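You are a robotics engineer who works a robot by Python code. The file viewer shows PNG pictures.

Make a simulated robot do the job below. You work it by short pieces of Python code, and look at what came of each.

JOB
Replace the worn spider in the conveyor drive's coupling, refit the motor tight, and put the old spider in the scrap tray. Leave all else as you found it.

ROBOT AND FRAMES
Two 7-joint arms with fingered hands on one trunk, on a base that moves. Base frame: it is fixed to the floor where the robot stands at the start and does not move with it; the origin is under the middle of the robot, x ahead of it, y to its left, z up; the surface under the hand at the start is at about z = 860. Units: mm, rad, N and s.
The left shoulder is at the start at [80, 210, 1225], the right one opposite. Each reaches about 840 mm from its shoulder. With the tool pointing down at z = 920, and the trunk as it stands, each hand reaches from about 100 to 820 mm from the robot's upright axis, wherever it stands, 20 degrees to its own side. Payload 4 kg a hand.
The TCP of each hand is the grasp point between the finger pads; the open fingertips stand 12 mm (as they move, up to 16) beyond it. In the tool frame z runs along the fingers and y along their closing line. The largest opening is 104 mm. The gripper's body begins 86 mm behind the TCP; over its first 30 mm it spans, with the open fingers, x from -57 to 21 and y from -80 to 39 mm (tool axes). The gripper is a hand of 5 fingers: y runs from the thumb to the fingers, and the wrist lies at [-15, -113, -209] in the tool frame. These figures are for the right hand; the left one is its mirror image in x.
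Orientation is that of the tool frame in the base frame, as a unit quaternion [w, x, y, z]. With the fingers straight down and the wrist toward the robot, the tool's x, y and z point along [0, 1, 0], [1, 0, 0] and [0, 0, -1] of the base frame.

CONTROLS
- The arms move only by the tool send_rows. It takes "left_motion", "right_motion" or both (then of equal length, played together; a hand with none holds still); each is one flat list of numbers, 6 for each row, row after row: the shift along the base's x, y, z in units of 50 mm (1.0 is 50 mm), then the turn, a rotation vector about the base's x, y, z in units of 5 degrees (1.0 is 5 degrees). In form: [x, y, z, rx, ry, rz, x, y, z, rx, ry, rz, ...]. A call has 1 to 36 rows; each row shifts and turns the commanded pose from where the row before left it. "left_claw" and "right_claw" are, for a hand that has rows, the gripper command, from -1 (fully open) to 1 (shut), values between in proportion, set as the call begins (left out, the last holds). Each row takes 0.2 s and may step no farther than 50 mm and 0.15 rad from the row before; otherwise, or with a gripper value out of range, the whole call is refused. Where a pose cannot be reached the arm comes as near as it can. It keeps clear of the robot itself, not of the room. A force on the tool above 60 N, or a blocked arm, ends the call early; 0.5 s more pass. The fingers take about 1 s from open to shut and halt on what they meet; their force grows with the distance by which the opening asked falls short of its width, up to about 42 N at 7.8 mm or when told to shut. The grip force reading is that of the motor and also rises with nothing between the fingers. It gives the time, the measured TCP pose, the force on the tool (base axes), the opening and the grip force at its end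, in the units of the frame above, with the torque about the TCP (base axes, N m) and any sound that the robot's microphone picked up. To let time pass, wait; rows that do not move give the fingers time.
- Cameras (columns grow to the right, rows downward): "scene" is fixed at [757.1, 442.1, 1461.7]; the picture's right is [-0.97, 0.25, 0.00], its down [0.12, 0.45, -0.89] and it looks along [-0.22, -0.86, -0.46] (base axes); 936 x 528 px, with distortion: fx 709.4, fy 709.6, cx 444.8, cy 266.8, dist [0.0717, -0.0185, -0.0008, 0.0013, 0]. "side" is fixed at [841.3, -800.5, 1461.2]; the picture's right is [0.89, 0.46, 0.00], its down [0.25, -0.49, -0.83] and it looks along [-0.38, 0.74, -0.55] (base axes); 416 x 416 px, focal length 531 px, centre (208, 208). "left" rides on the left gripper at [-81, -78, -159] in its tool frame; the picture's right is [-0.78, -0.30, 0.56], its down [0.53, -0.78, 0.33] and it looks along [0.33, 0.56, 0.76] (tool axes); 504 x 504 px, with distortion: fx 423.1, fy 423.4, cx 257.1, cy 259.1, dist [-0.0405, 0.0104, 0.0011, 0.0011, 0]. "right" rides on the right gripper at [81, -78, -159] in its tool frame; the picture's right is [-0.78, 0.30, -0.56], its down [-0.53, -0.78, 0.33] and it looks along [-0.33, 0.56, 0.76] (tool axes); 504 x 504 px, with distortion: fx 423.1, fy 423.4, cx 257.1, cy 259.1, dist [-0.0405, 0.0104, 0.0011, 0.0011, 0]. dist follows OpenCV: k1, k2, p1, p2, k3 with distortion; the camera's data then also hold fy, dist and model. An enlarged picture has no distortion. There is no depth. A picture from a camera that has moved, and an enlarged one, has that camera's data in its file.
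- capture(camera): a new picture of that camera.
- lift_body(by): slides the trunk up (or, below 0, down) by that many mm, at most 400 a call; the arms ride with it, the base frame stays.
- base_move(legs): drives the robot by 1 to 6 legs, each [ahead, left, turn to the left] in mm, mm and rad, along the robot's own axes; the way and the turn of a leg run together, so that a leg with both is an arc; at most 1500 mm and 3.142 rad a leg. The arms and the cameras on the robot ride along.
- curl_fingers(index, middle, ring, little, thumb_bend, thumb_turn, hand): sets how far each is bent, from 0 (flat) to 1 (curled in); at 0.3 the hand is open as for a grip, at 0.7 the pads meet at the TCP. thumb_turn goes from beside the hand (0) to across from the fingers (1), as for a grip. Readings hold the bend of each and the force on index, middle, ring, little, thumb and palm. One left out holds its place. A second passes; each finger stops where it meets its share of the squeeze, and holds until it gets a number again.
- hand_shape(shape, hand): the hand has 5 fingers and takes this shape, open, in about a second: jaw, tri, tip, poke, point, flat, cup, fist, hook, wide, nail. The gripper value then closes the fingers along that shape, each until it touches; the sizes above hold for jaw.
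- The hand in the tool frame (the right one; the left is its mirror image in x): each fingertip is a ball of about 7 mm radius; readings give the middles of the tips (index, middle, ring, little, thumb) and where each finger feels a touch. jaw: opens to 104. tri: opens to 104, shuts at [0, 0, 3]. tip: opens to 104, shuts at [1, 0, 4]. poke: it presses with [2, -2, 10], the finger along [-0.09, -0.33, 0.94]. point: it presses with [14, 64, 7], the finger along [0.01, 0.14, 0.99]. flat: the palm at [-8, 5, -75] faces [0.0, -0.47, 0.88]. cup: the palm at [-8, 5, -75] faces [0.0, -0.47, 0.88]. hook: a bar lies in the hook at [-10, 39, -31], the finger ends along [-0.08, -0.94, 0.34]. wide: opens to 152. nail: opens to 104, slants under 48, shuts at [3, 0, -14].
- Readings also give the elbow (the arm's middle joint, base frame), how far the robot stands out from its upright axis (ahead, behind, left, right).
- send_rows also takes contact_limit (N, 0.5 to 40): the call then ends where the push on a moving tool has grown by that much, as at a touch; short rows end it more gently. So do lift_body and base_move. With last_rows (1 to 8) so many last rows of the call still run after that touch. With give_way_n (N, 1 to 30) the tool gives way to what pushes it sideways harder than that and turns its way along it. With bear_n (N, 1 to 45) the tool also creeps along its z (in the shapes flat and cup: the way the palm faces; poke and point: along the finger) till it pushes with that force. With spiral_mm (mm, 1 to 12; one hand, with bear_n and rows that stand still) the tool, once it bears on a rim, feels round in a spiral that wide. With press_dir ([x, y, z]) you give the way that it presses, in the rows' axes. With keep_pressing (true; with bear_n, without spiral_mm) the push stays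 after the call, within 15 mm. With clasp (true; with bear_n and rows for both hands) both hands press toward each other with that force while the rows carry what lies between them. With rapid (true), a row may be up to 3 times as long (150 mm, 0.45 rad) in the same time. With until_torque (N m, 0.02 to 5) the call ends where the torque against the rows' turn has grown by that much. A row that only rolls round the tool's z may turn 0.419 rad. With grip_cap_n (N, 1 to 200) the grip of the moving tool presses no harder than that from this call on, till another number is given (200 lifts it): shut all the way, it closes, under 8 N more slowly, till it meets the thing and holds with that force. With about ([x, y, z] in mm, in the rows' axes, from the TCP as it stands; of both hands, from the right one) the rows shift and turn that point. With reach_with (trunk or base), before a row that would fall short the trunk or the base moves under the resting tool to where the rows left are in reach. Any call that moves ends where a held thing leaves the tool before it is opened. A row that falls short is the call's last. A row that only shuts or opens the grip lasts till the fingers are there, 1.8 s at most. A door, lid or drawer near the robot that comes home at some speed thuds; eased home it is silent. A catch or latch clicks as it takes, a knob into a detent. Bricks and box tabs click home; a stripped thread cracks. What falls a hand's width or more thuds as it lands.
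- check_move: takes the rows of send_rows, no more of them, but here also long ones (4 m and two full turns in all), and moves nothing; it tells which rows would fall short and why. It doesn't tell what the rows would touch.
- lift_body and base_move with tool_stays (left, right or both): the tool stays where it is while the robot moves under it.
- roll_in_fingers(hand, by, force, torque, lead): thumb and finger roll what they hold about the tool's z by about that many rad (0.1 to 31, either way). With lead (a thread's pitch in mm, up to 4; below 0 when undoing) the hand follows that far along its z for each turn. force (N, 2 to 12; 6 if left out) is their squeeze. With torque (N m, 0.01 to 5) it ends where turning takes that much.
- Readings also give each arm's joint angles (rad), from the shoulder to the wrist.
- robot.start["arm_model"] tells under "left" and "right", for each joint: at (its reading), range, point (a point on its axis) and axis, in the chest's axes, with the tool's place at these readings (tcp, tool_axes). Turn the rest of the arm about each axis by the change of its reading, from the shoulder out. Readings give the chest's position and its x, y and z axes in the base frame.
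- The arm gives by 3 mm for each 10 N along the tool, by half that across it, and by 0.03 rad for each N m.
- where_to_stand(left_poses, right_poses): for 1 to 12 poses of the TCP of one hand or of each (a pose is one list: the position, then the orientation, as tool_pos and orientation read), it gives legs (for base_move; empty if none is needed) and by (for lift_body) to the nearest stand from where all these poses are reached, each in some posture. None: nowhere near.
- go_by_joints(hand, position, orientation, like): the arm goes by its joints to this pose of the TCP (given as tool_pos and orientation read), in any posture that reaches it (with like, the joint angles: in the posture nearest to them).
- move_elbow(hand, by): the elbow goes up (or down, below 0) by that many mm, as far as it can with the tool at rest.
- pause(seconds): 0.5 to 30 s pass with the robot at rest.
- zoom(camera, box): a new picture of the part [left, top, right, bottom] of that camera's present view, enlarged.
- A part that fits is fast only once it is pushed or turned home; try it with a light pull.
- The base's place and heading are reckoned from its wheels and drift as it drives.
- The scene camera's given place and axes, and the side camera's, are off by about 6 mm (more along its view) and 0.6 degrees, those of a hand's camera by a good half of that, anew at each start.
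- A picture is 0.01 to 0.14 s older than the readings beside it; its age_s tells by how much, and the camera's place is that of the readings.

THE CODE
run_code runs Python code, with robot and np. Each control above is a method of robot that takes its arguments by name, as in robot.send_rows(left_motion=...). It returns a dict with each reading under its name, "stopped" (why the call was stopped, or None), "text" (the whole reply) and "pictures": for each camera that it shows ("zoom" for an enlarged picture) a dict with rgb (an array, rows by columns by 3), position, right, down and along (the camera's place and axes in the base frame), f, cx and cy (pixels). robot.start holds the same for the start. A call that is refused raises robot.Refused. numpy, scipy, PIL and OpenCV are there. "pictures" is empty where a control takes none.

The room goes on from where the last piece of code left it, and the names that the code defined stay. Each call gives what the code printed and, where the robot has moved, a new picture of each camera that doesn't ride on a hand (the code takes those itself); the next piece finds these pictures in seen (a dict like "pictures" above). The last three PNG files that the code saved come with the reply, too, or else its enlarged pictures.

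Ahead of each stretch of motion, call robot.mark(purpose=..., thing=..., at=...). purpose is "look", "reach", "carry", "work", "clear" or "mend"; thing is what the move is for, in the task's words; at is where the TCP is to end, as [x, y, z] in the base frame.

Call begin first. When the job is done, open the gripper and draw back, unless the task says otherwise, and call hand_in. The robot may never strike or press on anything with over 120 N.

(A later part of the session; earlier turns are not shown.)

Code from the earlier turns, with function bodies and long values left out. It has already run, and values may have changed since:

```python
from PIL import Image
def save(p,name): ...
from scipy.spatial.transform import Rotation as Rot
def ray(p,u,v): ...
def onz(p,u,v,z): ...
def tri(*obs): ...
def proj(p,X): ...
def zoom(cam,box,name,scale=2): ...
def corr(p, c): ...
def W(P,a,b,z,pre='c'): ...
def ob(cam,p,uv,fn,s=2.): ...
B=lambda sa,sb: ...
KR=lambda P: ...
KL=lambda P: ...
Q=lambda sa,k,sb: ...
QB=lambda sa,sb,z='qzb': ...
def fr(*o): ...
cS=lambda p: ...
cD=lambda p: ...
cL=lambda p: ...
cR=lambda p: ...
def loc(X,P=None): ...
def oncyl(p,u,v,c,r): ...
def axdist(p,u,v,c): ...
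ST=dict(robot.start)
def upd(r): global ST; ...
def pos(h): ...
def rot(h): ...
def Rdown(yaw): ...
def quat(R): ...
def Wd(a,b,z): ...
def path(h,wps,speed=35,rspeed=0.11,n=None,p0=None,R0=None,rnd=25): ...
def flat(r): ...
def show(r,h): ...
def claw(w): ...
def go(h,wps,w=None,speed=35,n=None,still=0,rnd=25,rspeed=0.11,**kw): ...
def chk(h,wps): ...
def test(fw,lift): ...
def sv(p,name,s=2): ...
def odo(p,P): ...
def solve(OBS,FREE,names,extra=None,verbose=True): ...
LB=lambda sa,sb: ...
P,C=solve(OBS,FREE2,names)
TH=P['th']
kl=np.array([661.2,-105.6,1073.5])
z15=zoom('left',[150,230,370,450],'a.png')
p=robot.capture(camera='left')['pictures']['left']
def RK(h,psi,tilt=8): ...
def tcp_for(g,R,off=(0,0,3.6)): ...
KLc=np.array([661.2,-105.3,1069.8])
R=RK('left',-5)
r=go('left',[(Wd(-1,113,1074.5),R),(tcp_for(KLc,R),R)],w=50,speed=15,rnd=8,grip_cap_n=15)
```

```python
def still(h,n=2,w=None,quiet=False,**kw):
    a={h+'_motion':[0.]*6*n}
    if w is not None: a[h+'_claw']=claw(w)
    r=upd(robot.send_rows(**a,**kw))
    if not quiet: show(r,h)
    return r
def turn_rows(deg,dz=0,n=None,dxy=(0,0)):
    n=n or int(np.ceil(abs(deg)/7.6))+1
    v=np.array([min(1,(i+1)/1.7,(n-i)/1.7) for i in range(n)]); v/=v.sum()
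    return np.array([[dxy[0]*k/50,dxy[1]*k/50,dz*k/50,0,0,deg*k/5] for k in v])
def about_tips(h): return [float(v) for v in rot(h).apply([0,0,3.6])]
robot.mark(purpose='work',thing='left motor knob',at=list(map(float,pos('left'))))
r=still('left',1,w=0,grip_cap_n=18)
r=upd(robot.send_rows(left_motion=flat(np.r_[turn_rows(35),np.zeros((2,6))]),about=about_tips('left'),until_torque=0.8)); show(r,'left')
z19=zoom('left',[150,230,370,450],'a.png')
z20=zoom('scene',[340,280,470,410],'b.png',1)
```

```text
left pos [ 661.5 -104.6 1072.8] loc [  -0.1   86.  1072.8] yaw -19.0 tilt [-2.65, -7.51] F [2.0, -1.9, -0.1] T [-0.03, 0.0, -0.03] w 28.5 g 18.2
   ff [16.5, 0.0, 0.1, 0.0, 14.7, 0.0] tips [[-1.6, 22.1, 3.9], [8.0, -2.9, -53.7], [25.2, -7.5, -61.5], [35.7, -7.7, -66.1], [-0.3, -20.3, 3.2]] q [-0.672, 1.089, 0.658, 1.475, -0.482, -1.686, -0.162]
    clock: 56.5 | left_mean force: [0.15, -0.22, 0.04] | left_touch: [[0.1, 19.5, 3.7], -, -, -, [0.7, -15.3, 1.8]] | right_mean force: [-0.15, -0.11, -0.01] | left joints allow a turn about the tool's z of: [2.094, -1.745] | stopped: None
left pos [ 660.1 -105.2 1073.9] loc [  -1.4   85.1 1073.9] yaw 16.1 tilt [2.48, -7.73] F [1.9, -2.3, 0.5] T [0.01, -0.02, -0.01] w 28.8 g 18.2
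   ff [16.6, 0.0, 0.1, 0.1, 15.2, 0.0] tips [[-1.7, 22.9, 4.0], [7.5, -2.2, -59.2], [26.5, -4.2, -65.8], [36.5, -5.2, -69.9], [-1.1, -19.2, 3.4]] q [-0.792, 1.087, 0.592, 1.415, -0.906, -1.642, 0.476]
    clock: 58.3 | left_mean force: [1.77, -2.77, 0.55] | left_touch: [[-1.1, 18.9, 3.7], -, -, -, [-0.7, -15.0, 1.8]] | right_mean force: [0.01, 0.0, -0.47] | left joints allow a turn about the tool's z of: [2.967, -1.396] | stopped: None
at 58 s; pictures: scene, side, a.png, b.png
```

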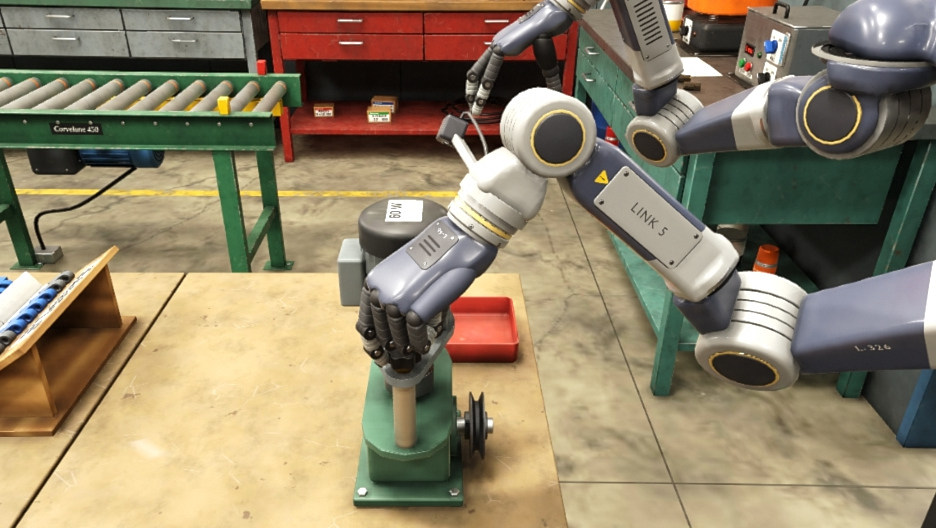

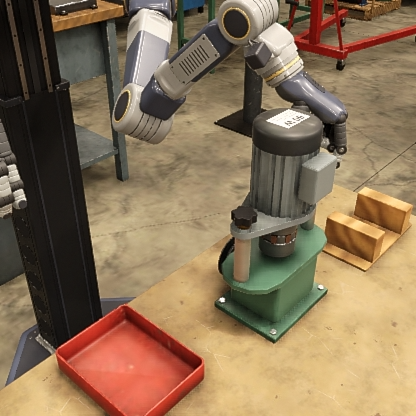

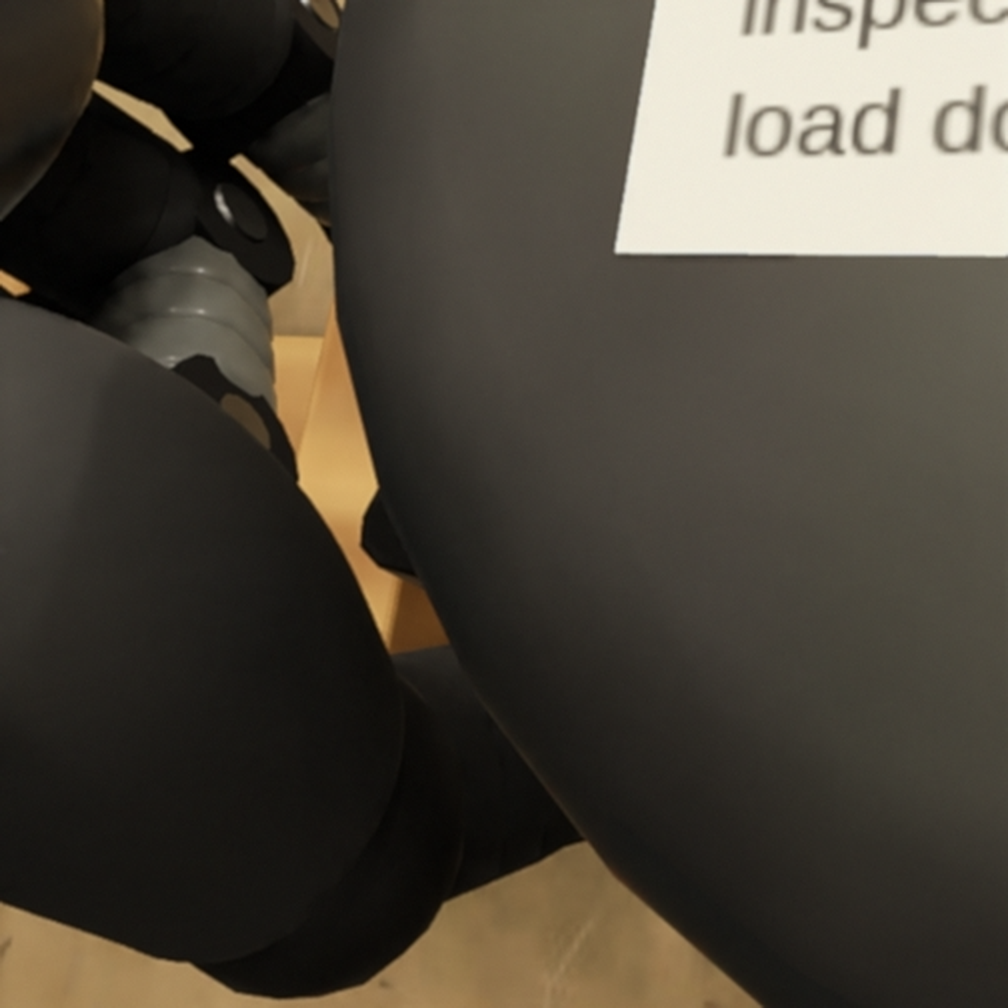

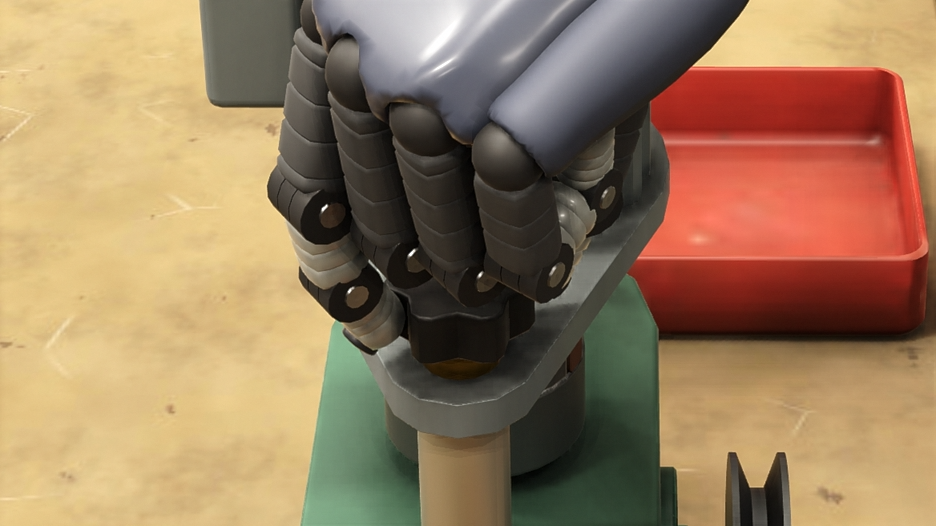

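```python
def tipmid(h):
    t=np.array(ST[h+'_fingertips']); return pos(h)+rot(h).apply((t[0]+t[4])/2)
def psi_of(h):
    R=rot(h).as_matrix(); return np.degrees(np.arctan2(R[1,1],R[0,1])-TH)
def back(h,c,psi,w=46,tilt=8):
    """open and swing back to psi with the tips round c"""
    R=RK(h,psi,tilt); tgt=tcp_for(c,R)
    n=9; v=np.array([.15,.7,1,1,1,1,1,1,.75,.3]); v/=v.sum()
    d=tgt-pos(h); rv=np.degrees((R*rot(h).inv()).as_rotvec())
    rows=np.array([np.r_[d*k/50,rv*k/5] for k in v])
    return upd(robot.send_rows(**{h+'_motion':flat(rows),h+'_claw':claw(w)}))
def stroke(h,deg,dz,cap=15,tq=0.8,lead_in=2):
    rows=np.r_[np.zeros((lead_in,6)),turn_rows(deg,dz),np.zeros((3,6))]
    r=upd(robot.send_rows(**{h+'_motion':flat(rows),h+'_claw':1.0},about=about_tips(h),grip_cap_n=cap,until_torque=tq))
    print('t',ST['clock'],'psi',round(psi_of(h),1),'mid',tipmid(h),'w',ST[h+'_width'],'Fm',r.get(h+'_mean force'),'T',ST[h+'_wrist_torque'],'ff',ST[h+'_finger forces'][0],ST[h+'_finger forces'][4],r['stopped'],[l for l in r['text'].split('\n') if 'sound' in l or 'hear' in l])
    return r
KLc=np.array([662.0,-106.3,1070.0])
r=back('left',KLc,-30); show(r,'left')
r=still('left',1,w=0,grip_cap_n=15)
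r=stroke('left',60,2.0,lead_in=0)
z20=zoom('scene',[370,320,440,390],'b.png',1)
```

```text
left pos [ 664.2 -105.1 1073.5] loc [   2.6   86.2 1073.5] yaw -44.7 tilt [-5.76, -5.5] F [0.0, 0.4, -0.6] T [0.02, 0.0, -0.01] w 45.2 g 0.2
   ff [0.1, 0.1, 0.0, 0.0, 0.0, 0.0] tips [[0.1, 30.4, 4.4], [9.1, -4.1, -48.0], [25.2, -7.0, -54.6], [36.7, -8.4, -60.9], [0.2, -31.8, 3.5]] q [-0.546, 1.161, 0.696, 1.335, -0.243, -1.794, -0.571]
    clock: 60.7 | left joints allow a turn about the tool's z of: [1.396, -2.094] | stopped: None
left pos [ 663.3 -105.6 1072.7] loc [   1.8   85.5 1072.7] yaw -44.6 tilt [-5.81, -5.65] F [-2.0, -2.2, 0.0] T [0.0, 0.03, 0.01] w 28.7 g 15.3
   ff [13.3, 0.0, 0.0, 0.0, 13.4, 0.1] tips [[-0.3, 19.2, 4.3], [9.0, -2.7, -52.8], [24.7, -7.0, -60.7], [36.2, -8.3, -65.3], [-0.9, -23.3, 3.5]] q [-0.546, 1.155, 0.698, 1.339, -0.241, -1.794, -0.569]
    clock: 62.2 | left_mean force: [-0.38, -0.45, 0.15] | left_touch: [[0.9, 14.8, 3.2], -, -, -, [1.3, -18.7, 2.2]] | right_mean force: [-0.1, 0.0, 0.0] | left joints allow a turn about the tool's z of: [1.396, -2.094] | stopped: None
t 65.0 psi 29.9 mid [ 663.8 -107.6 1070.1] w 26.9 Fm [3.92, -2.51, -0.72] T [0.03, -0.03, -0.03] ff 16.1 12.0 None []
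at 65 s; pictures: scene, side, b.png
```

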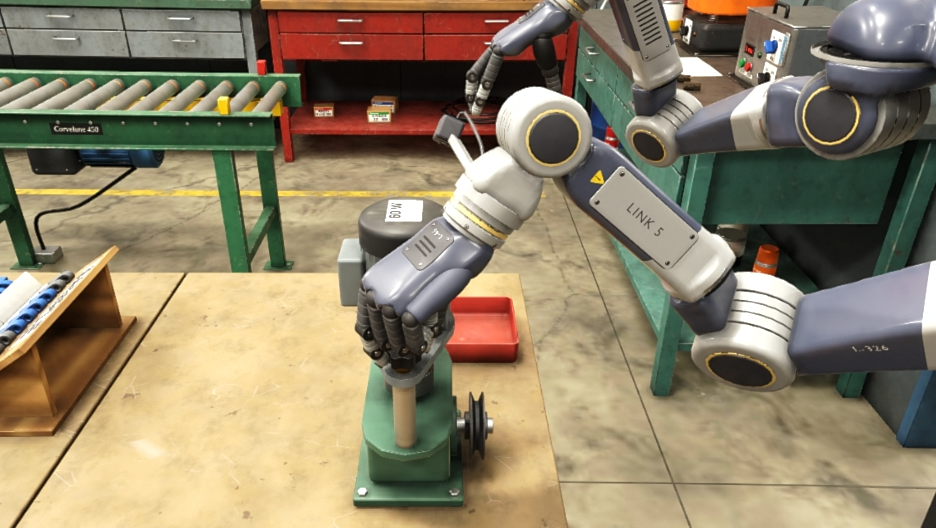

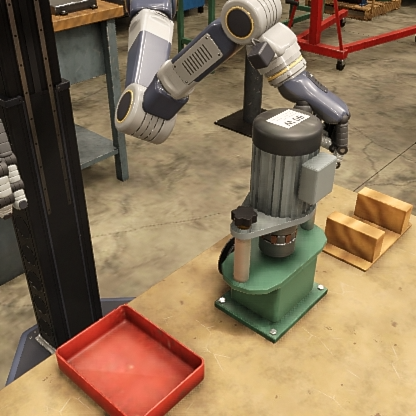

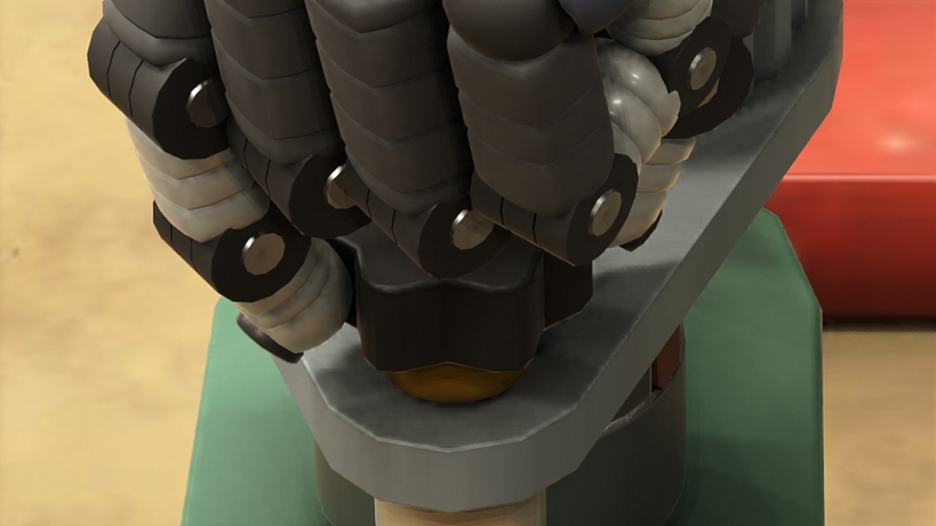

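```python
def strip(ims,name,box=None,s=1):
    a=[im if box is None else im[box[1]:box[3],box[0]:box[2]] for im in ims]
    im=Image.fromarray(np.concatenate(a,1)); im=im.resize((int(im.width*s),int(im.height*s)),Image.LANCZOS); im.save(name)
def zz(cam,box): return robot.zoom(camera=cam,box=box)['pictures']['zoom']
BOXL=[370,320,440,390]
ims=[z20['rgb']]; degL=55+35+60
for i in range(3):
    KLc[2]+=0.25
    r=back('left',KLc+[-0.8,0,0.3],-30); print('  back',pos('left'),round(psi_of('left'),1),ST['clock'])
    r=stroke('left',60,2.5,lead_in=1); degL+=60
    ims.append(zz('scene',BOXL)['rgb'])
    if r['stopped']: break
strip(ims,'a.png',(330,200,620,480),1.4)
```

```text
back [ 660. -105. 1077.] -30.4 67.8
t 71.3 psi 29.8 mid [ 663.7 -105.9 1072.8] w 25.8 Fm [7.03, -4.27, -2.23] T [0.0, -0.07, -0.03] ff 18.8 11.8 None []
  back [ 659.3 -106.5 1075.3] -30.3 75.0
t 78.8 psi 29.7 mid [ 663.5 -109.9 1073.4] w 26.1 Fm [9.83, -6.67, -2.95] T [0.0, -0.06, -0.06] ff 19.0 10.3 None []
  back [ 658.9 -103.1 1077.2] -29.6 81.7
t 85.9 psi 30.0 mid [ 662.4 -106.2 1074.2] w 29.2 Fm [3.14, -7.84, -2.57] T [0.01, -0.01, -0.03] ff 15.2 13.4 None []
at 86 s; pictures: scene, side, a.png
```

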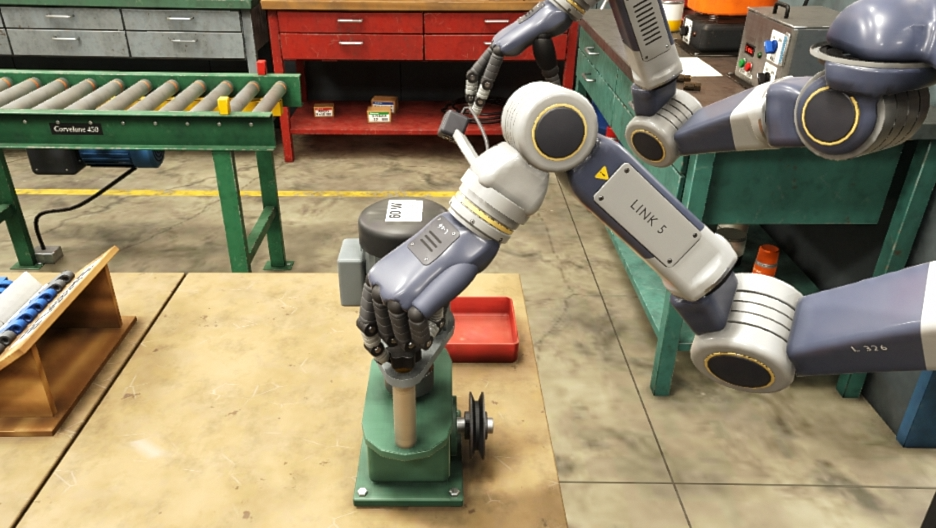

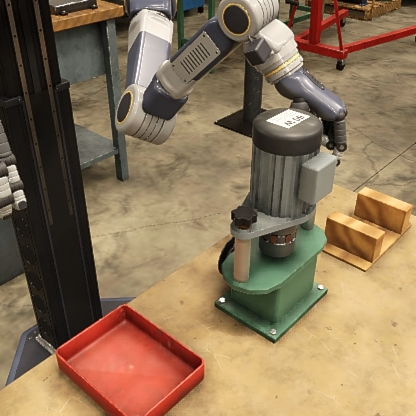

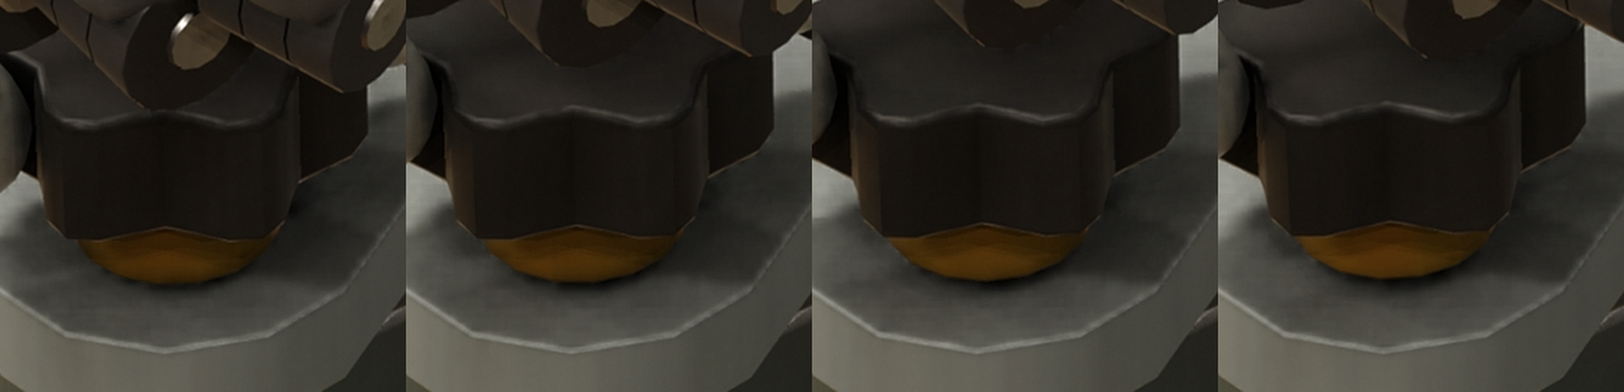

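```python
def swing(h,deg,d,w=None,lead_in=0,tail=0,**kw):
    n=9; v=np.array([.45,.9,1,1,1,1,1,.9,.45]); v/=v.sum()
    if abs(deg)<50: 
        n=max(2,int(np.ceil(abs(deg)/7.5))+1); v=np.array([min(1,(i+1)/2,(n-i)/2) for i in range(n)]); v/=v.sum()
    rows=np.array([[*(np.array(d)*k/50),0,0,deg*k/5] for k in v])
    rows=np.r_[np.zeros((lead_in,6)),rows,np.zeros((tail,6))]
    a={h+'_motion':flat(rows)}
    if w is not None: a[h+'_claw']=claw(w)
    return upd(robot.send_rows(**a,about=about_tips(h),**kw))
def snd(r): return [l for l in r['text'].split('\n') if 'sound' in l or 'hear' in l or 'click' in l]
def line(h,r,tag=''):
    print(tag,'t',ST['clock'],'psi',round(psi_of(h),1),'tcp',pos(h),'mid',tipmid(h),'w',ST[h+'_width'],'Fm',r.get(h+'_mean force') or ST[h+'_ft_force'],'Tz',ST[h+'_wrist_torque'][2],'ff',ST[h+'_finger forces'][0],ST[h+'_finger forces'][4],r['stopped'] or '',snd(r) or '')
PULL=3.0; RISE=0.22
start=np.array([658.9,-103.1,1077.2]); lastpull=2.5; want=np.array([664.5,-106.2,1074.4]); dpsi=-0.4
ims=[]
for i in range(4):
    want[2]+=RISE
    r=swing('left',-60+dpsi,want-start-[0,0,lastpull],w=44,lead_in=0); line('left',r,'  back'); start=pos('left'); dpsi=(-30-psi_of('left'))*0.5
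    r=swing('left',60,[0,0,PULL],w=0,lead_in=1,tail=3,grip_cap_n=15,until_torque=0.8); line('left',r,'turn'); lastpull=PULL; degL+=60
    ims.append(zz('scene',BOXL)['rgb'])
    if r['stopped'] or r['left_mean force'][2]>-1.0: break
strip(ims,'a.png',(330,200,620,480),1.4); print(degL)
```

```text
back t 88.5 psi -30.1 tcp [ 663.  -106.1 1073.7] mid [ 662.5 -106.2 1069.8] w 43.5 Fm [0.7, 0.1, 0.8] Tz -0.01 ff 0.0 0.1  
turn t 92.1 psi 30.2 tcp [ 664.2 -105.1 1075.5] mid [ 663.  -107.2 1072.6] w 25.0 Fm [0.82, 0.57, -3.22] Tz -0.05 ff 14.6 12.5  
  back t 94.3 psi -30.2 tcp [ 665.7 -106.5 1076.8] mid [ 665.1 -106.6 1072.9] w 44.1 Fm [-0.1, 0.4, -0.2] Tz 0.0 ff 0.0 0.0  
turn t 98.1 psi 30.2 tcp [ 664.4 -102.8 1077.3] mid [ 661.6 -103.7 1074.3] w 24.6 Fm [2.19, 3.38, -4.29] Tz -0.06 ff 14.7 11.9  
  back t 101.5 psi -30.2 tcp [ 663.  -106.9 1073.4] mid [ 662.1 -106.3 1070. ] w 43.1 Fm [0.2, 0.0, 0.0] Tz -0.01 ff 0.0 0.0  
turn t 105.1 psi 29.8 tcp [ 663.6 -106.3 1075.1] mid [ 661.7 -107.2 1071.4] w 24.0 Fm [1.38, 1.36, -6.04] Tz -0.07 ff 14.9 13.2  
  back t 108.7 psi -30.1 tcp [ 665.3 -104.7 1077.7] mid [ 664.2 -104.8 1074. ] w 43.3 Fm [0.3, 0.0, 0.1] Tz 0.02 ff 0.1 0.0  
turn t 112.2 psi 30.3 tcp [ 665.1 -101.1 1077.9] mid [ 662.5 -102.2 1074.4] w 24.2 Fm [-2.08, 3.04, -3.54] Tz -0.05 ff 12.8 14.4  
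570
at 112 s; pictures: scene, side, a.png
```

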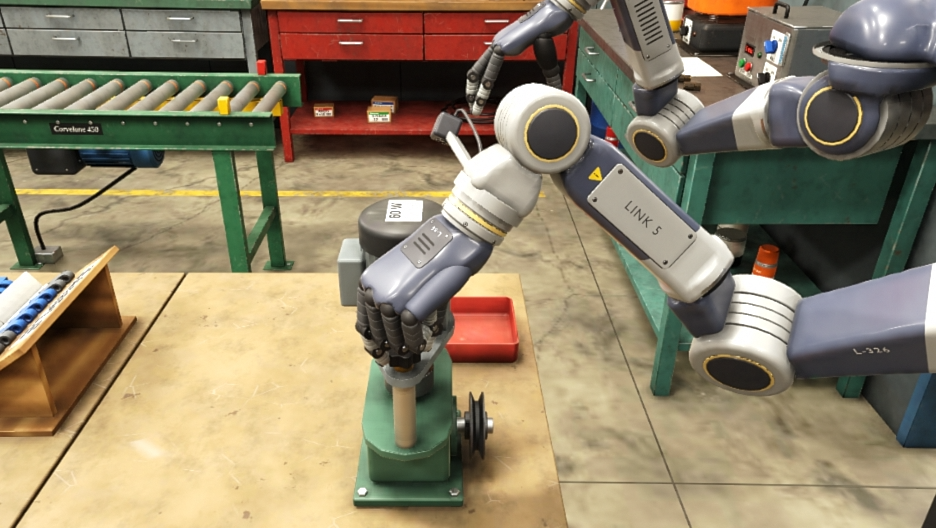

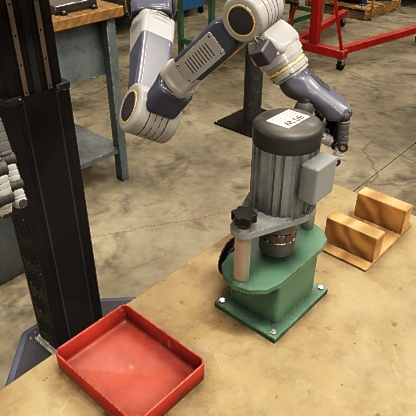

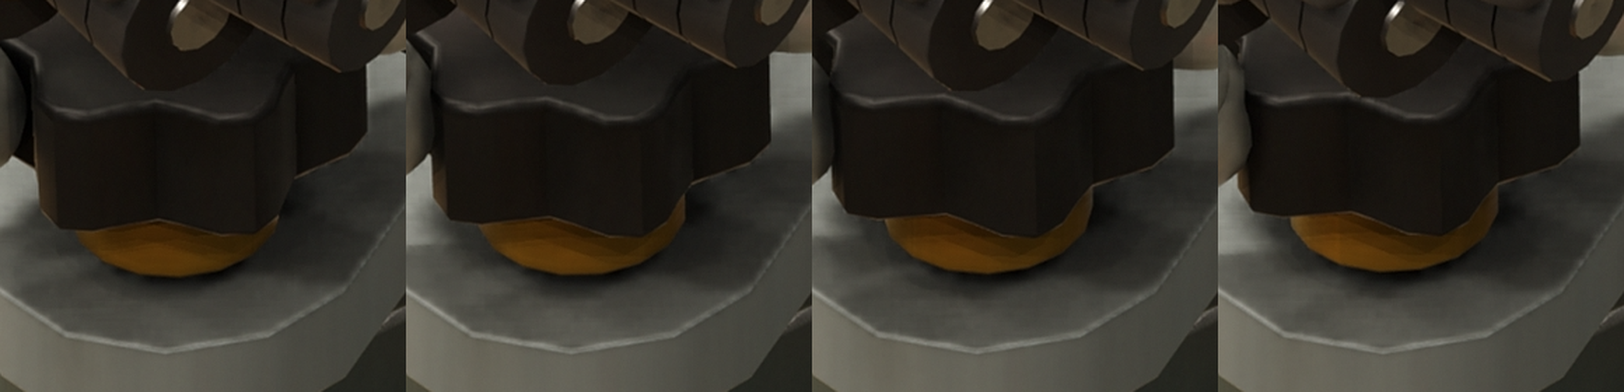

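```python
print(r['text'])
z20=zoom('scene',[360,310,450,400],'b.png',1)
```

```text
clock: 112.2
left_tool_pos: [665.1, -101.1, 1077.9]
left_orientation: [0.052, 0.601, 0.797, -0.042]
left_ft_force: [-3.1, 2.8, -4.2]
left_mean force: [-2.08, 3.04, -3.54]
left_wrist_torque: [0.01, 0.02, -0.05]
left_width: 24.2
left_grasp_force: 14.4
left_shape: tip
left_bend: [0.61, 1.0, 1.0, 1.0, 0.57, 1.0]
left_finger forces: [12.8, 0.0, 0.0, 0.1, 14.4, 0.1]
left_fingertips: [[-0.2, 18.1, 4.0], [8.2, -2.5, -58.3], [24.4, -3.8, -66.2], [37.5, -5.9, -69.5], [0.4, -23.7, 3.1]]
left_touch: [[-0.5, 13.7, 3.5], -, -, -, [-0.4, -19.0, 2.8]]
left_joint angles: [-0.749, 1.096, 0.546, 1.389, -0.876, -1.67, 0.485]
left_elbow: [328.7, -51.8, 1074.9]
right_tool_pos: [418.0, -490.6, 1181.5]
right_orientation: [-0.001, 0.791, 0.612, 0.0]
right_ft_force: [0.8, 0.5, -0.4]
right_mean force: [-0.31, 0.1, -0.2]
right_wrist_torque: [-0.01, -0.02, -0.01]
right_width: 103.4
right_grasp_force: 0.1
right_shape: jaw
right_bend: [0.3, 0.3, 0.3, 0.3, 0.3, 0.97]
right_finger forces: [0.0, 0.0, 0.1, 0.1, 0.1, 0.0]
right_fingertips: [[6.1, 57.7, 2.8], [-11.1, 59.5, 3.8], [-28.0, 59.4, 0.4], [-43.4, 56.2, -19.4], [-0.1, -59.2, 2.2]]
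right_joint angles: [1.038, 1.297, -0.501, 1.73, 1.052, -2.014, 0.19]
right_elbow: [166.9, -506.4, 1122.9]
left joints allow a turn about the tool's z of: [2.793, -1.396]
trunk travel left (down, up): [-601.0, 239.0]
robot x, y, heading: [70.5, -8.1, -0.257]
stands out: [639.0, 270.0, 300.0, 529.0]
chest position: [73.6, -10.8, 1223.9]
chest axes: [[0.9681, -0.2507, -0.0026], [0.2507, 0.9681, 0.001], [0.0022, -0.0016, 1.0]]
at 112 s; pictures: b.png
```

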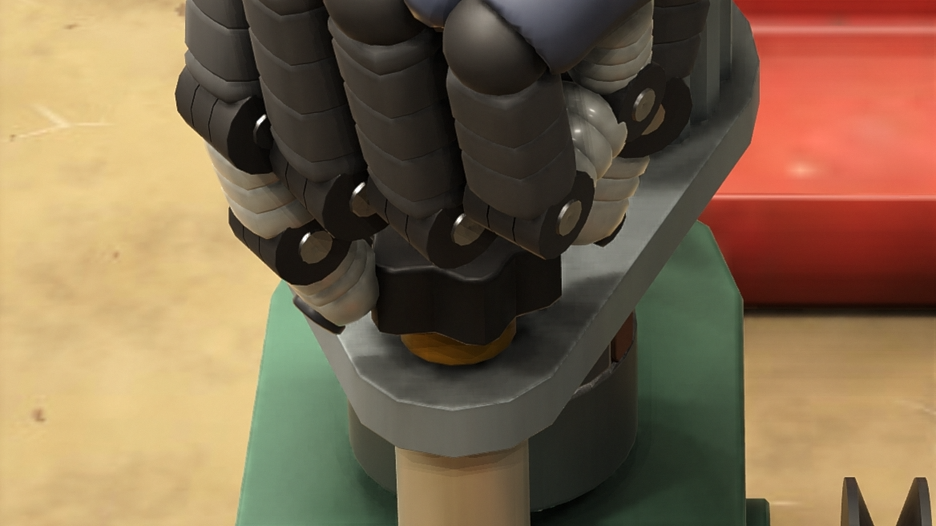

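```python
def prof(n): 
    v=np.array([min(1,(i+1)/2.1,(n-i)/2.1) for i in range(n)]); return v/v.sum()
def swing2(h,psi0,psi1,d,t0=14,t1=14,w=None,lead_in=0,tail=0,**kw):
    n=int(np.ceil(abs(psi1-psi0)/8.2+1.1)); s=np.r_[0,np.cumsum(prof(n))]
    Rs=[RK(h,psi0+(psi1-psi0)*k,t0+(t1-t0)*min(1,1.5*k)) for k in s]
    rows=np.array([np.r_[np.array(d)*(s[i+1]-s[i])/50,np.degrees((Rs[i+1]*Rs[i].inv()).as_rotvec())/5] for i in range(n)])
    rows=np.r_[np.zeros((lead_in,6)),rows,np.zeros((tail,6))]
    a={h+'_motion':flat(rows)}
    if w is not None: a[h+'_claw']=claw(w)
    return upd(robot.send_rows(**a,about=about_tips(h),**kw))
ims=[]; RISE=0.31
err=start-want; t0=8; p0=30
for i in range(4):
    want[2]+=RISE
    r=swing2('left',p0,-45,-0.4*err+[0,0,RISE-lastpull],t0=t0,w=44); line('left',r,'  back'); t0=14; p0=45
    err=pos('left')-want-[0.5,0,0]
    if np.linalg.norm(ST['left_ft_force'])>3 or r['stopped']: break
    r=swing2('left',-45,45,[0,0,PULL],w=0,lead_in=1,tail=3,grip_cap_n=15,until_torque=0.5); line('left',r,'turn'); lastpull=PULL; degL+=90
    ims.append(zz('scene',BOXL)['rgb'])
    if r['stopped'] or r['left_mean force'][2]>-1.0 or np.linalg.norm(r['left_mean force'][:2])>10: break
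strip(ims,'a.png',(330,200,620,480),1.4); print(degL)
z21=zoom('side',[250,70,380,200],'b.png')
```

```text
back t 115.9 psi -44.9 tcp [ 665.2 -107.1 1075.1] mid [ 663.6 -107.5 1071.3] w 41.3 Fm [-0.8, -0.3, -0.5] Tz -0.01 ff 0.0 0.1  
turn t 120.3 psi 45.4 tcp [ 665.2 -102.9 1075.5] mid [ 662.8 -104.5 1071.9] w 23.9 Fm [-0.79, 4.3, -3.81] Tz -0.02 ff 14.2 13.3  
  back t 124.4 psi -44.8 tcp [ 666.8 -105.3 1077.7] mid [ 666.2 -105.7 1074.3] w 43.6 Fm [-0.2, 0.9, -0.6] Tz 0.0 ff 0.0 0.1  
turn t 128.8 psi 45.4 tcp [ 664.1 -103.2 1077.7] mid [ 662.4 -104.3 1073.9] w 24.3 Fm [-1.56, 5.87, -1.76] Tz -0.04 ff 14.5 13.7  
  back t 132.6 psi -45.1 tcp [ 665.4 -104.6 1078. ] mid [ 664.6 -104.5 1073.9] w 42.4 Fm [-0.3, -0.7, 0.5] Tz 0.02 ff 0.1 0.0  
turn t 137.0 psi 45.5 tcp [ 663.9 -102.4 1078. ] mid [ 662.  -103.7 1074.6] w 27.7 Fm [-1.87, 5.23, -4.14] Tz -0.03 ff 14.1 13.7  
  back t 141.3 psi -44.8 tcp [ 663.5 -107.  1076.1] mid [ 662.8 -107.  1073. ] w 44.3 Fm [-0.8, 0.4, 0.2] Tz -0.01 ff 0.1 0.0  
turn t 145.4 psi 45.5 tcp [ 665.2 -103.7 1076.5] mid [ 663.7 -104.7 1072.7] w 25.0 Fm [1.81, 5.01, -3.7] Tz -0.06 ff 16.5 12.3  
930
at 145 s; pictures: scene, side, a.png, b.png
```

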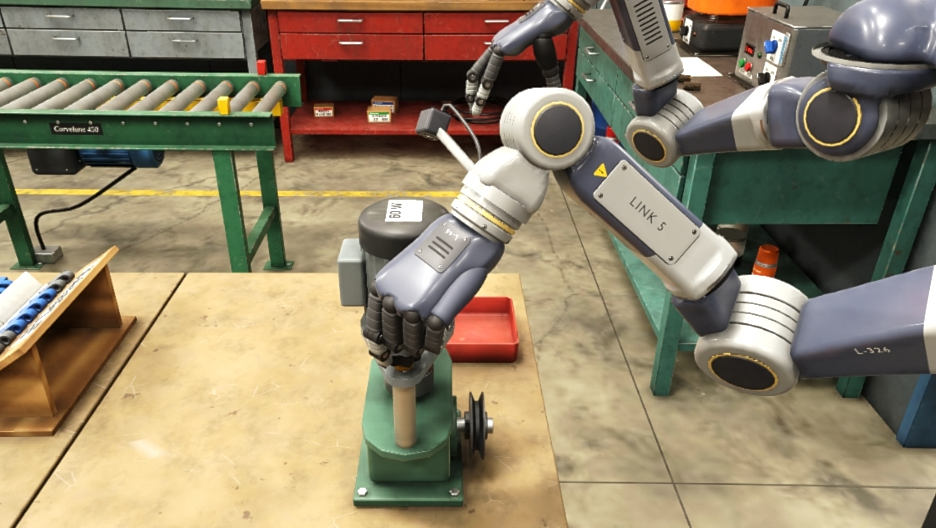

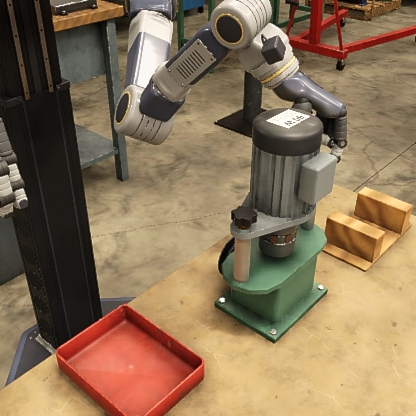

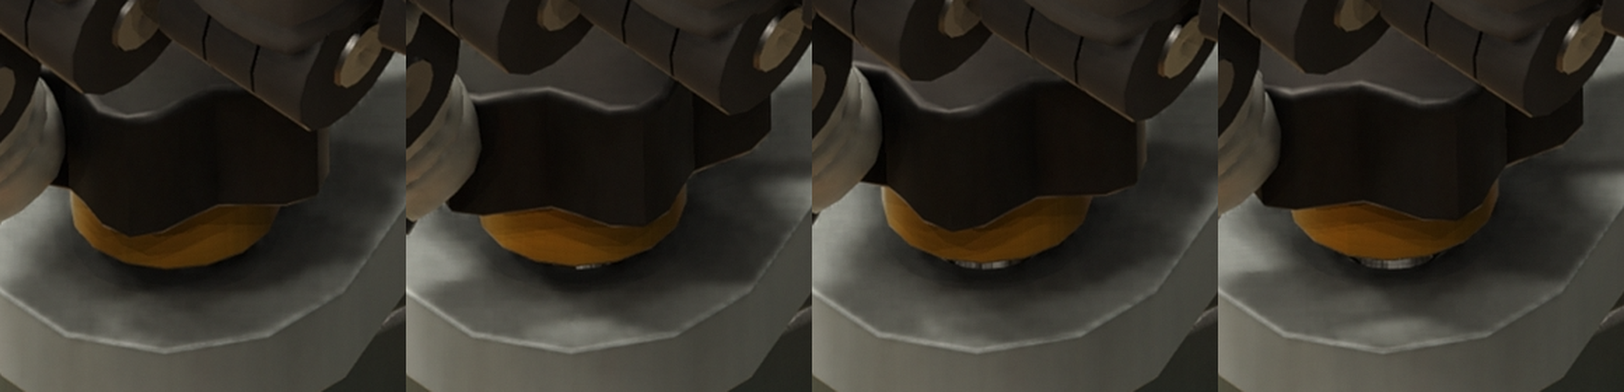

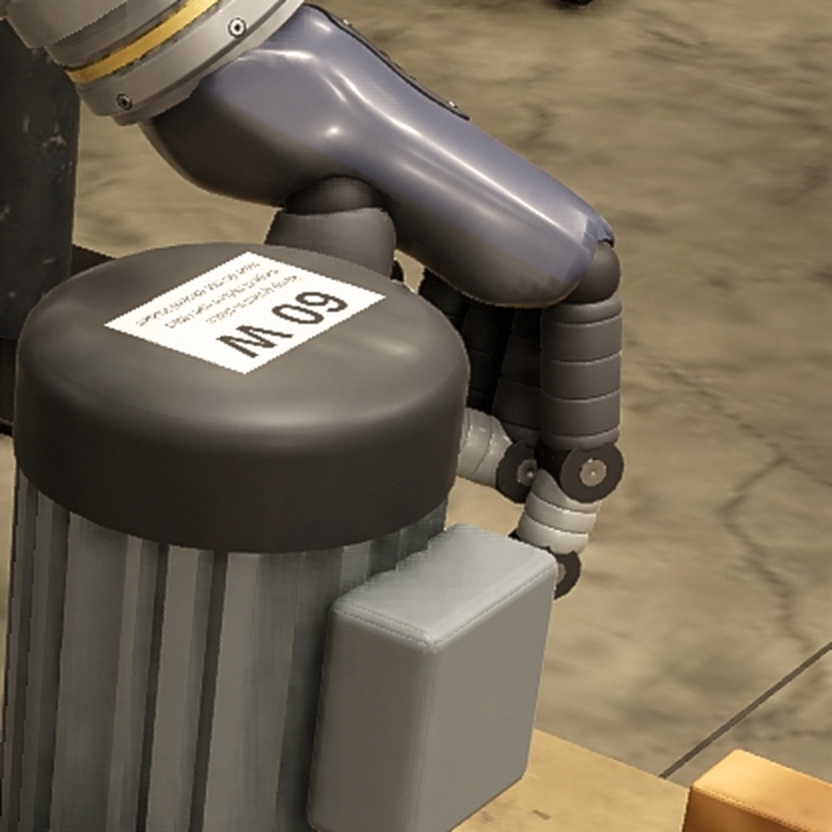

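```python
show(r,'left')
z20=zoom('scene',[375,335,435,395],'b.png',1)
```

```text
left pos [ 665.2 -103.7 1076.5] loc [   3.2   87.8 1076.5] yaw 31.2 tilt [6.96, -11.75] F [2.0, 5.4, -4.7] T [0.04, -0.06, -0.06] w 25.0 g 15.3
   ff [16.5, 0.1, 0.1, 0.0, 12.3, 0.0] tips [[0.1, 19.3, 4.3], [9.5, -3.5, -58.8], [25.5, -4.6, -65.7], [36.8, -4.3, -70.9], [1.5, -22.9, 3.1]] q [-0.794, 1.086, 0.545, 1.388, -0.988, -1.672, 0.792]
    clock: 145.4 | left_mean force: [1.81, 5.01, -3.7] | left_touch: [[1.3, 14.6, 4.1], -, -, -, [0.9, -17.7, 3.3]] | right_mean force: [0.35, -0.01, 0.19] | left joints allow a turn about the tool's z of: [3.316, -1.396] | stopped: None
at 145 s; pictures: b.png
```

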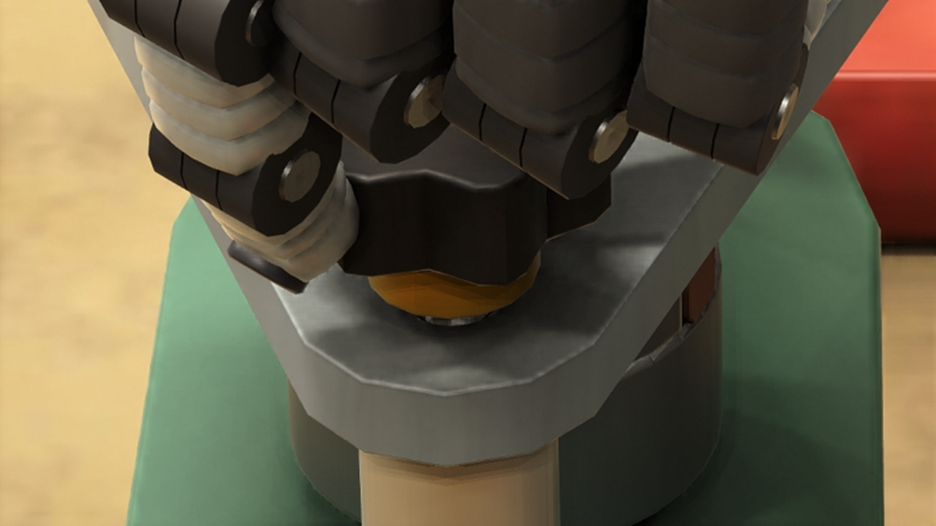

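```python
ims=[]; want=want+[0.3,0.9,0]; err=err-[0.3,0.9,0]
def undoL(N):
    global err,degL,r
    for i in range(N):
        want[2]+=RISE
        r=swing2('left',45,-45,-0.4*err+[0,0,RISE-PULL],w=44); line('left',r,'  back')
        err=pos('left')-want-[0.5,0,0]
        if np.linalg.norm(ST['left_ft_force'])>3 or r['stopped']: break
        r=swing2('left',-45,45,[0,0,PULL],w=0,lead_in=1,tail=3,grip_cap_n=15,until_torque=0.5); line('left',r,'turn'); degL+=90
        ims.append(zz('scene',BOXL)['rgb'])
        if r['stopped'] or r['left_mean force'][2]>-1.2 or np.linalg.norm(r['left_mean force'][:2])>10: break
undoL(4)
strip(ims,'a.png',(330,170,620,450),1.4); print(degL)
```

```text
back t 149.8 psi -44.8 tcp [ 666.  -105.4 1078.1] mid [ 664.8 -105.2 1074.2] w 45.3 Fm [0.1, 0.5, -0.8] Tz -0.02 ff 0.1 0.0  
turn t 154.1 psi 45.3 tcp [ 665.2 -103.5 1078. ] mid [ 663.6 -105.  1074.7] w 25.4 Fm [-2.06, 4.6, -4.64] Tz -0.02 ff 13.1 13.4  
  back t 158.0 psi -45.0 tcp [ 665.  -105.5 1077.4] mid [ 664.1 -105.4 1073.7] w 42.6 Fm [-0.5, -0.6, 0.9] Tz 0.04 ff 0.1 0.1  
turn t 161.9 psi 45.3 tcp [ 663.2 -103.3 1077.8] mid [ 661.9 -105.5 1074.4] w 26.9 Fm [-1.74, 2.74, -4.05] Tz -0.04 ff 13.5 13.5  
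  back t 165.8 psi -45.2 tcp [ 666.3 -104.8 1079.1] mid [ 665.8 -104.4 1075.9] w 44.5 Fm [-0.6, 0.2, 0.8] Tz 0.03 ff 0.0 0.0  
turn t 169.9 psi 45.7 tcp [ 664.1 -101.9 1079.2] mid [ 662.1 -104.5 1076. ] w 25.6 Fm [-3.5, 6.39, -2.87] Tz -0.04 ff 13.3 14.2  
  back t 174.1 psi -45.1 tcp [ 665.9 -104.7 1078.2] mid [ 664.2 -105.1 1075.3] w 42.7 Fm [-0.2, -0.3, 0.2] Tz -0.01 ff 0.1 0.0  
turn t 178.4 psi 45.7 tcp [ 663.6 -101.7 1078.8] mid [ 662.1 -102.8 1075.3] w 24.1 Fm [-2.46, 4.97, -4.35] Tz -0.02 ff 14.7 15.3  
1290
at 178 s; pictures: scene, side, a.png
```

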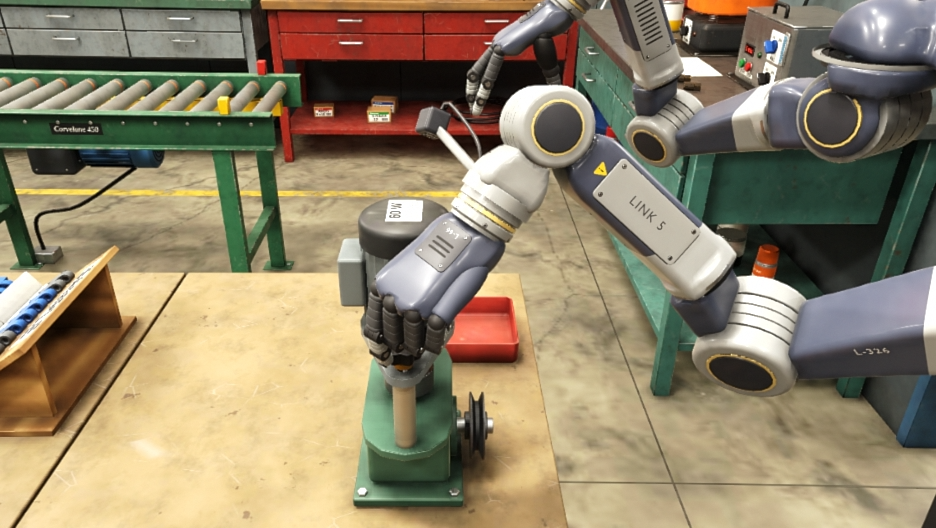

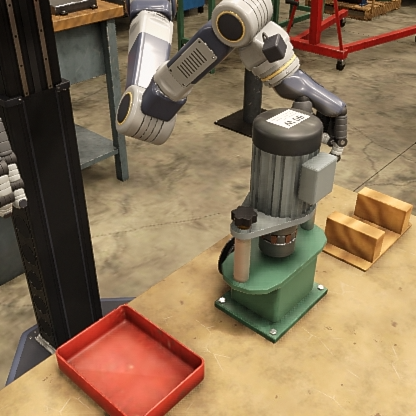

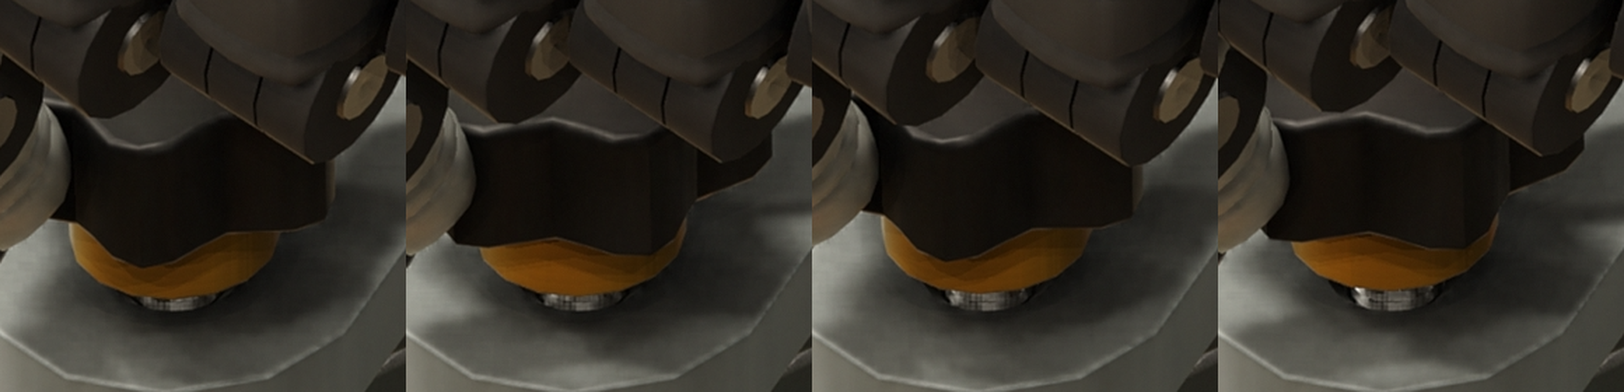

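```python
ims=[]; want=want+[-0.5,0.6,0]; err=err-[-0.5,0.6,0]
undoL(4)
strip(ims,'a.png',(330,170,620,450),1.4); print(degL)
```

```text
back t 182.1 psi -44.9 tcp [ 667.2 -105.4 1079. ] mid [ 665.7 -105.7 1075.4] w 42.4 Fm [0.7, -0.2, 0.6] Tz 0.02 ff 0.0 0.0  
turn t 186.5 psi 45.4 tcp [ 663.8 -100.9 1079.5] mid [ 661.6 -103.7 1076.1] w 23.0 Fm [-3.08, 5.14, -2.01] Tz -0.07 ff 15.2 15.7  
  back t 190.0 psi -44.8 tcp [ 665.1 -105.6 1078.2] mid [ 664.  -105.6 1074.7] w 43.4 Fm [0.2, 0.6, -0.6] Tz -0.02 ff 0.1 0.1  
turn t 194.5 psi 45.2 tcp [ 664.5 -104.5 1082.1] mid [ 663.3 -105.6 1078.2] w 27.4 Fm [1.0, 0.71, -0.51] Tz 0.06 ff 14.6 13.1  
1470
at 195 s; pictures: scene, side, a.png
```

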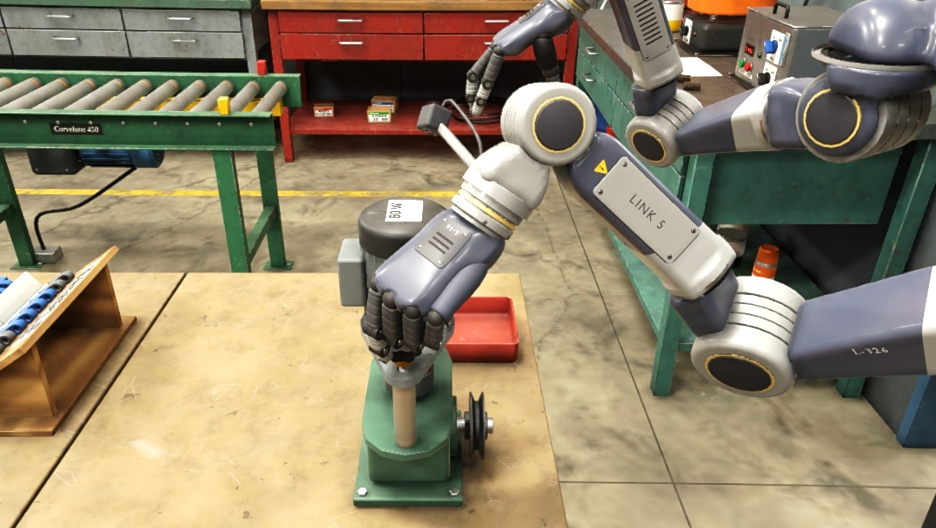

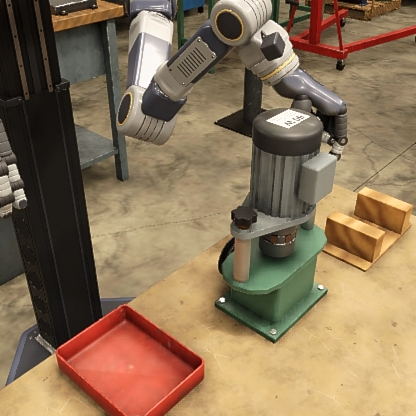

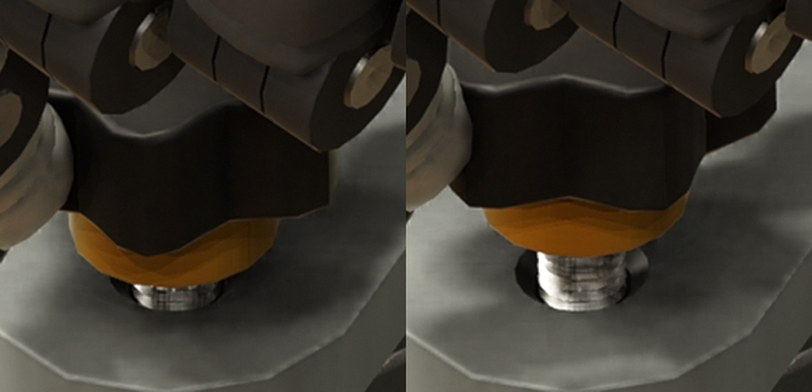

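```python
freeL=dict(pos=pos('left'),R=rot('left'),mid=tipmid('left'))
KL_REST=Wd(-20,140,860.6)
robot.mark(purpose='carry',thing='left motor knob',at=list(map(float,KL_REST+[0,0,18])))
r=go('left',[(pos('left')+[0,0,22],None)],speed=6,contact_limit=6)
z20=zoom('scene',[360,300,450,390],'b.png',1)
```

```text
left pos [ 663.2 -103.5 1103.4] loc [   1.2   87.5 1103.4] yaw 30.7 tilt [6.75, -11.83] F [1.2, 0.4, 0.1] T [-0.02, -0.01, -0.01] w 27.4 g 14.9
   ff [13.8, 0.0, 0.0, 0.1, 13.8, 0.0] tips [[-0.1, 17.8, 3.9], [8.3, -1.6, -59.5], [25.5, -5.4, -65.3], [37.0, -6.2, -69.9], [0.3, -22.7, 3.0]] q [-0.763, 1.147, 0.499, 1.367, -0.983, -1.726, 0.764]
    clock: 196.1 | left_touch: [[-0.6, 14.1, 3.1], -, -, -, [0.1, -17.8, 3.2]] | left joints allow a turn about the tool's z of: [3.142, -1.222] | stopped: None
at 196 s; pictures: scene, side, b.png
```

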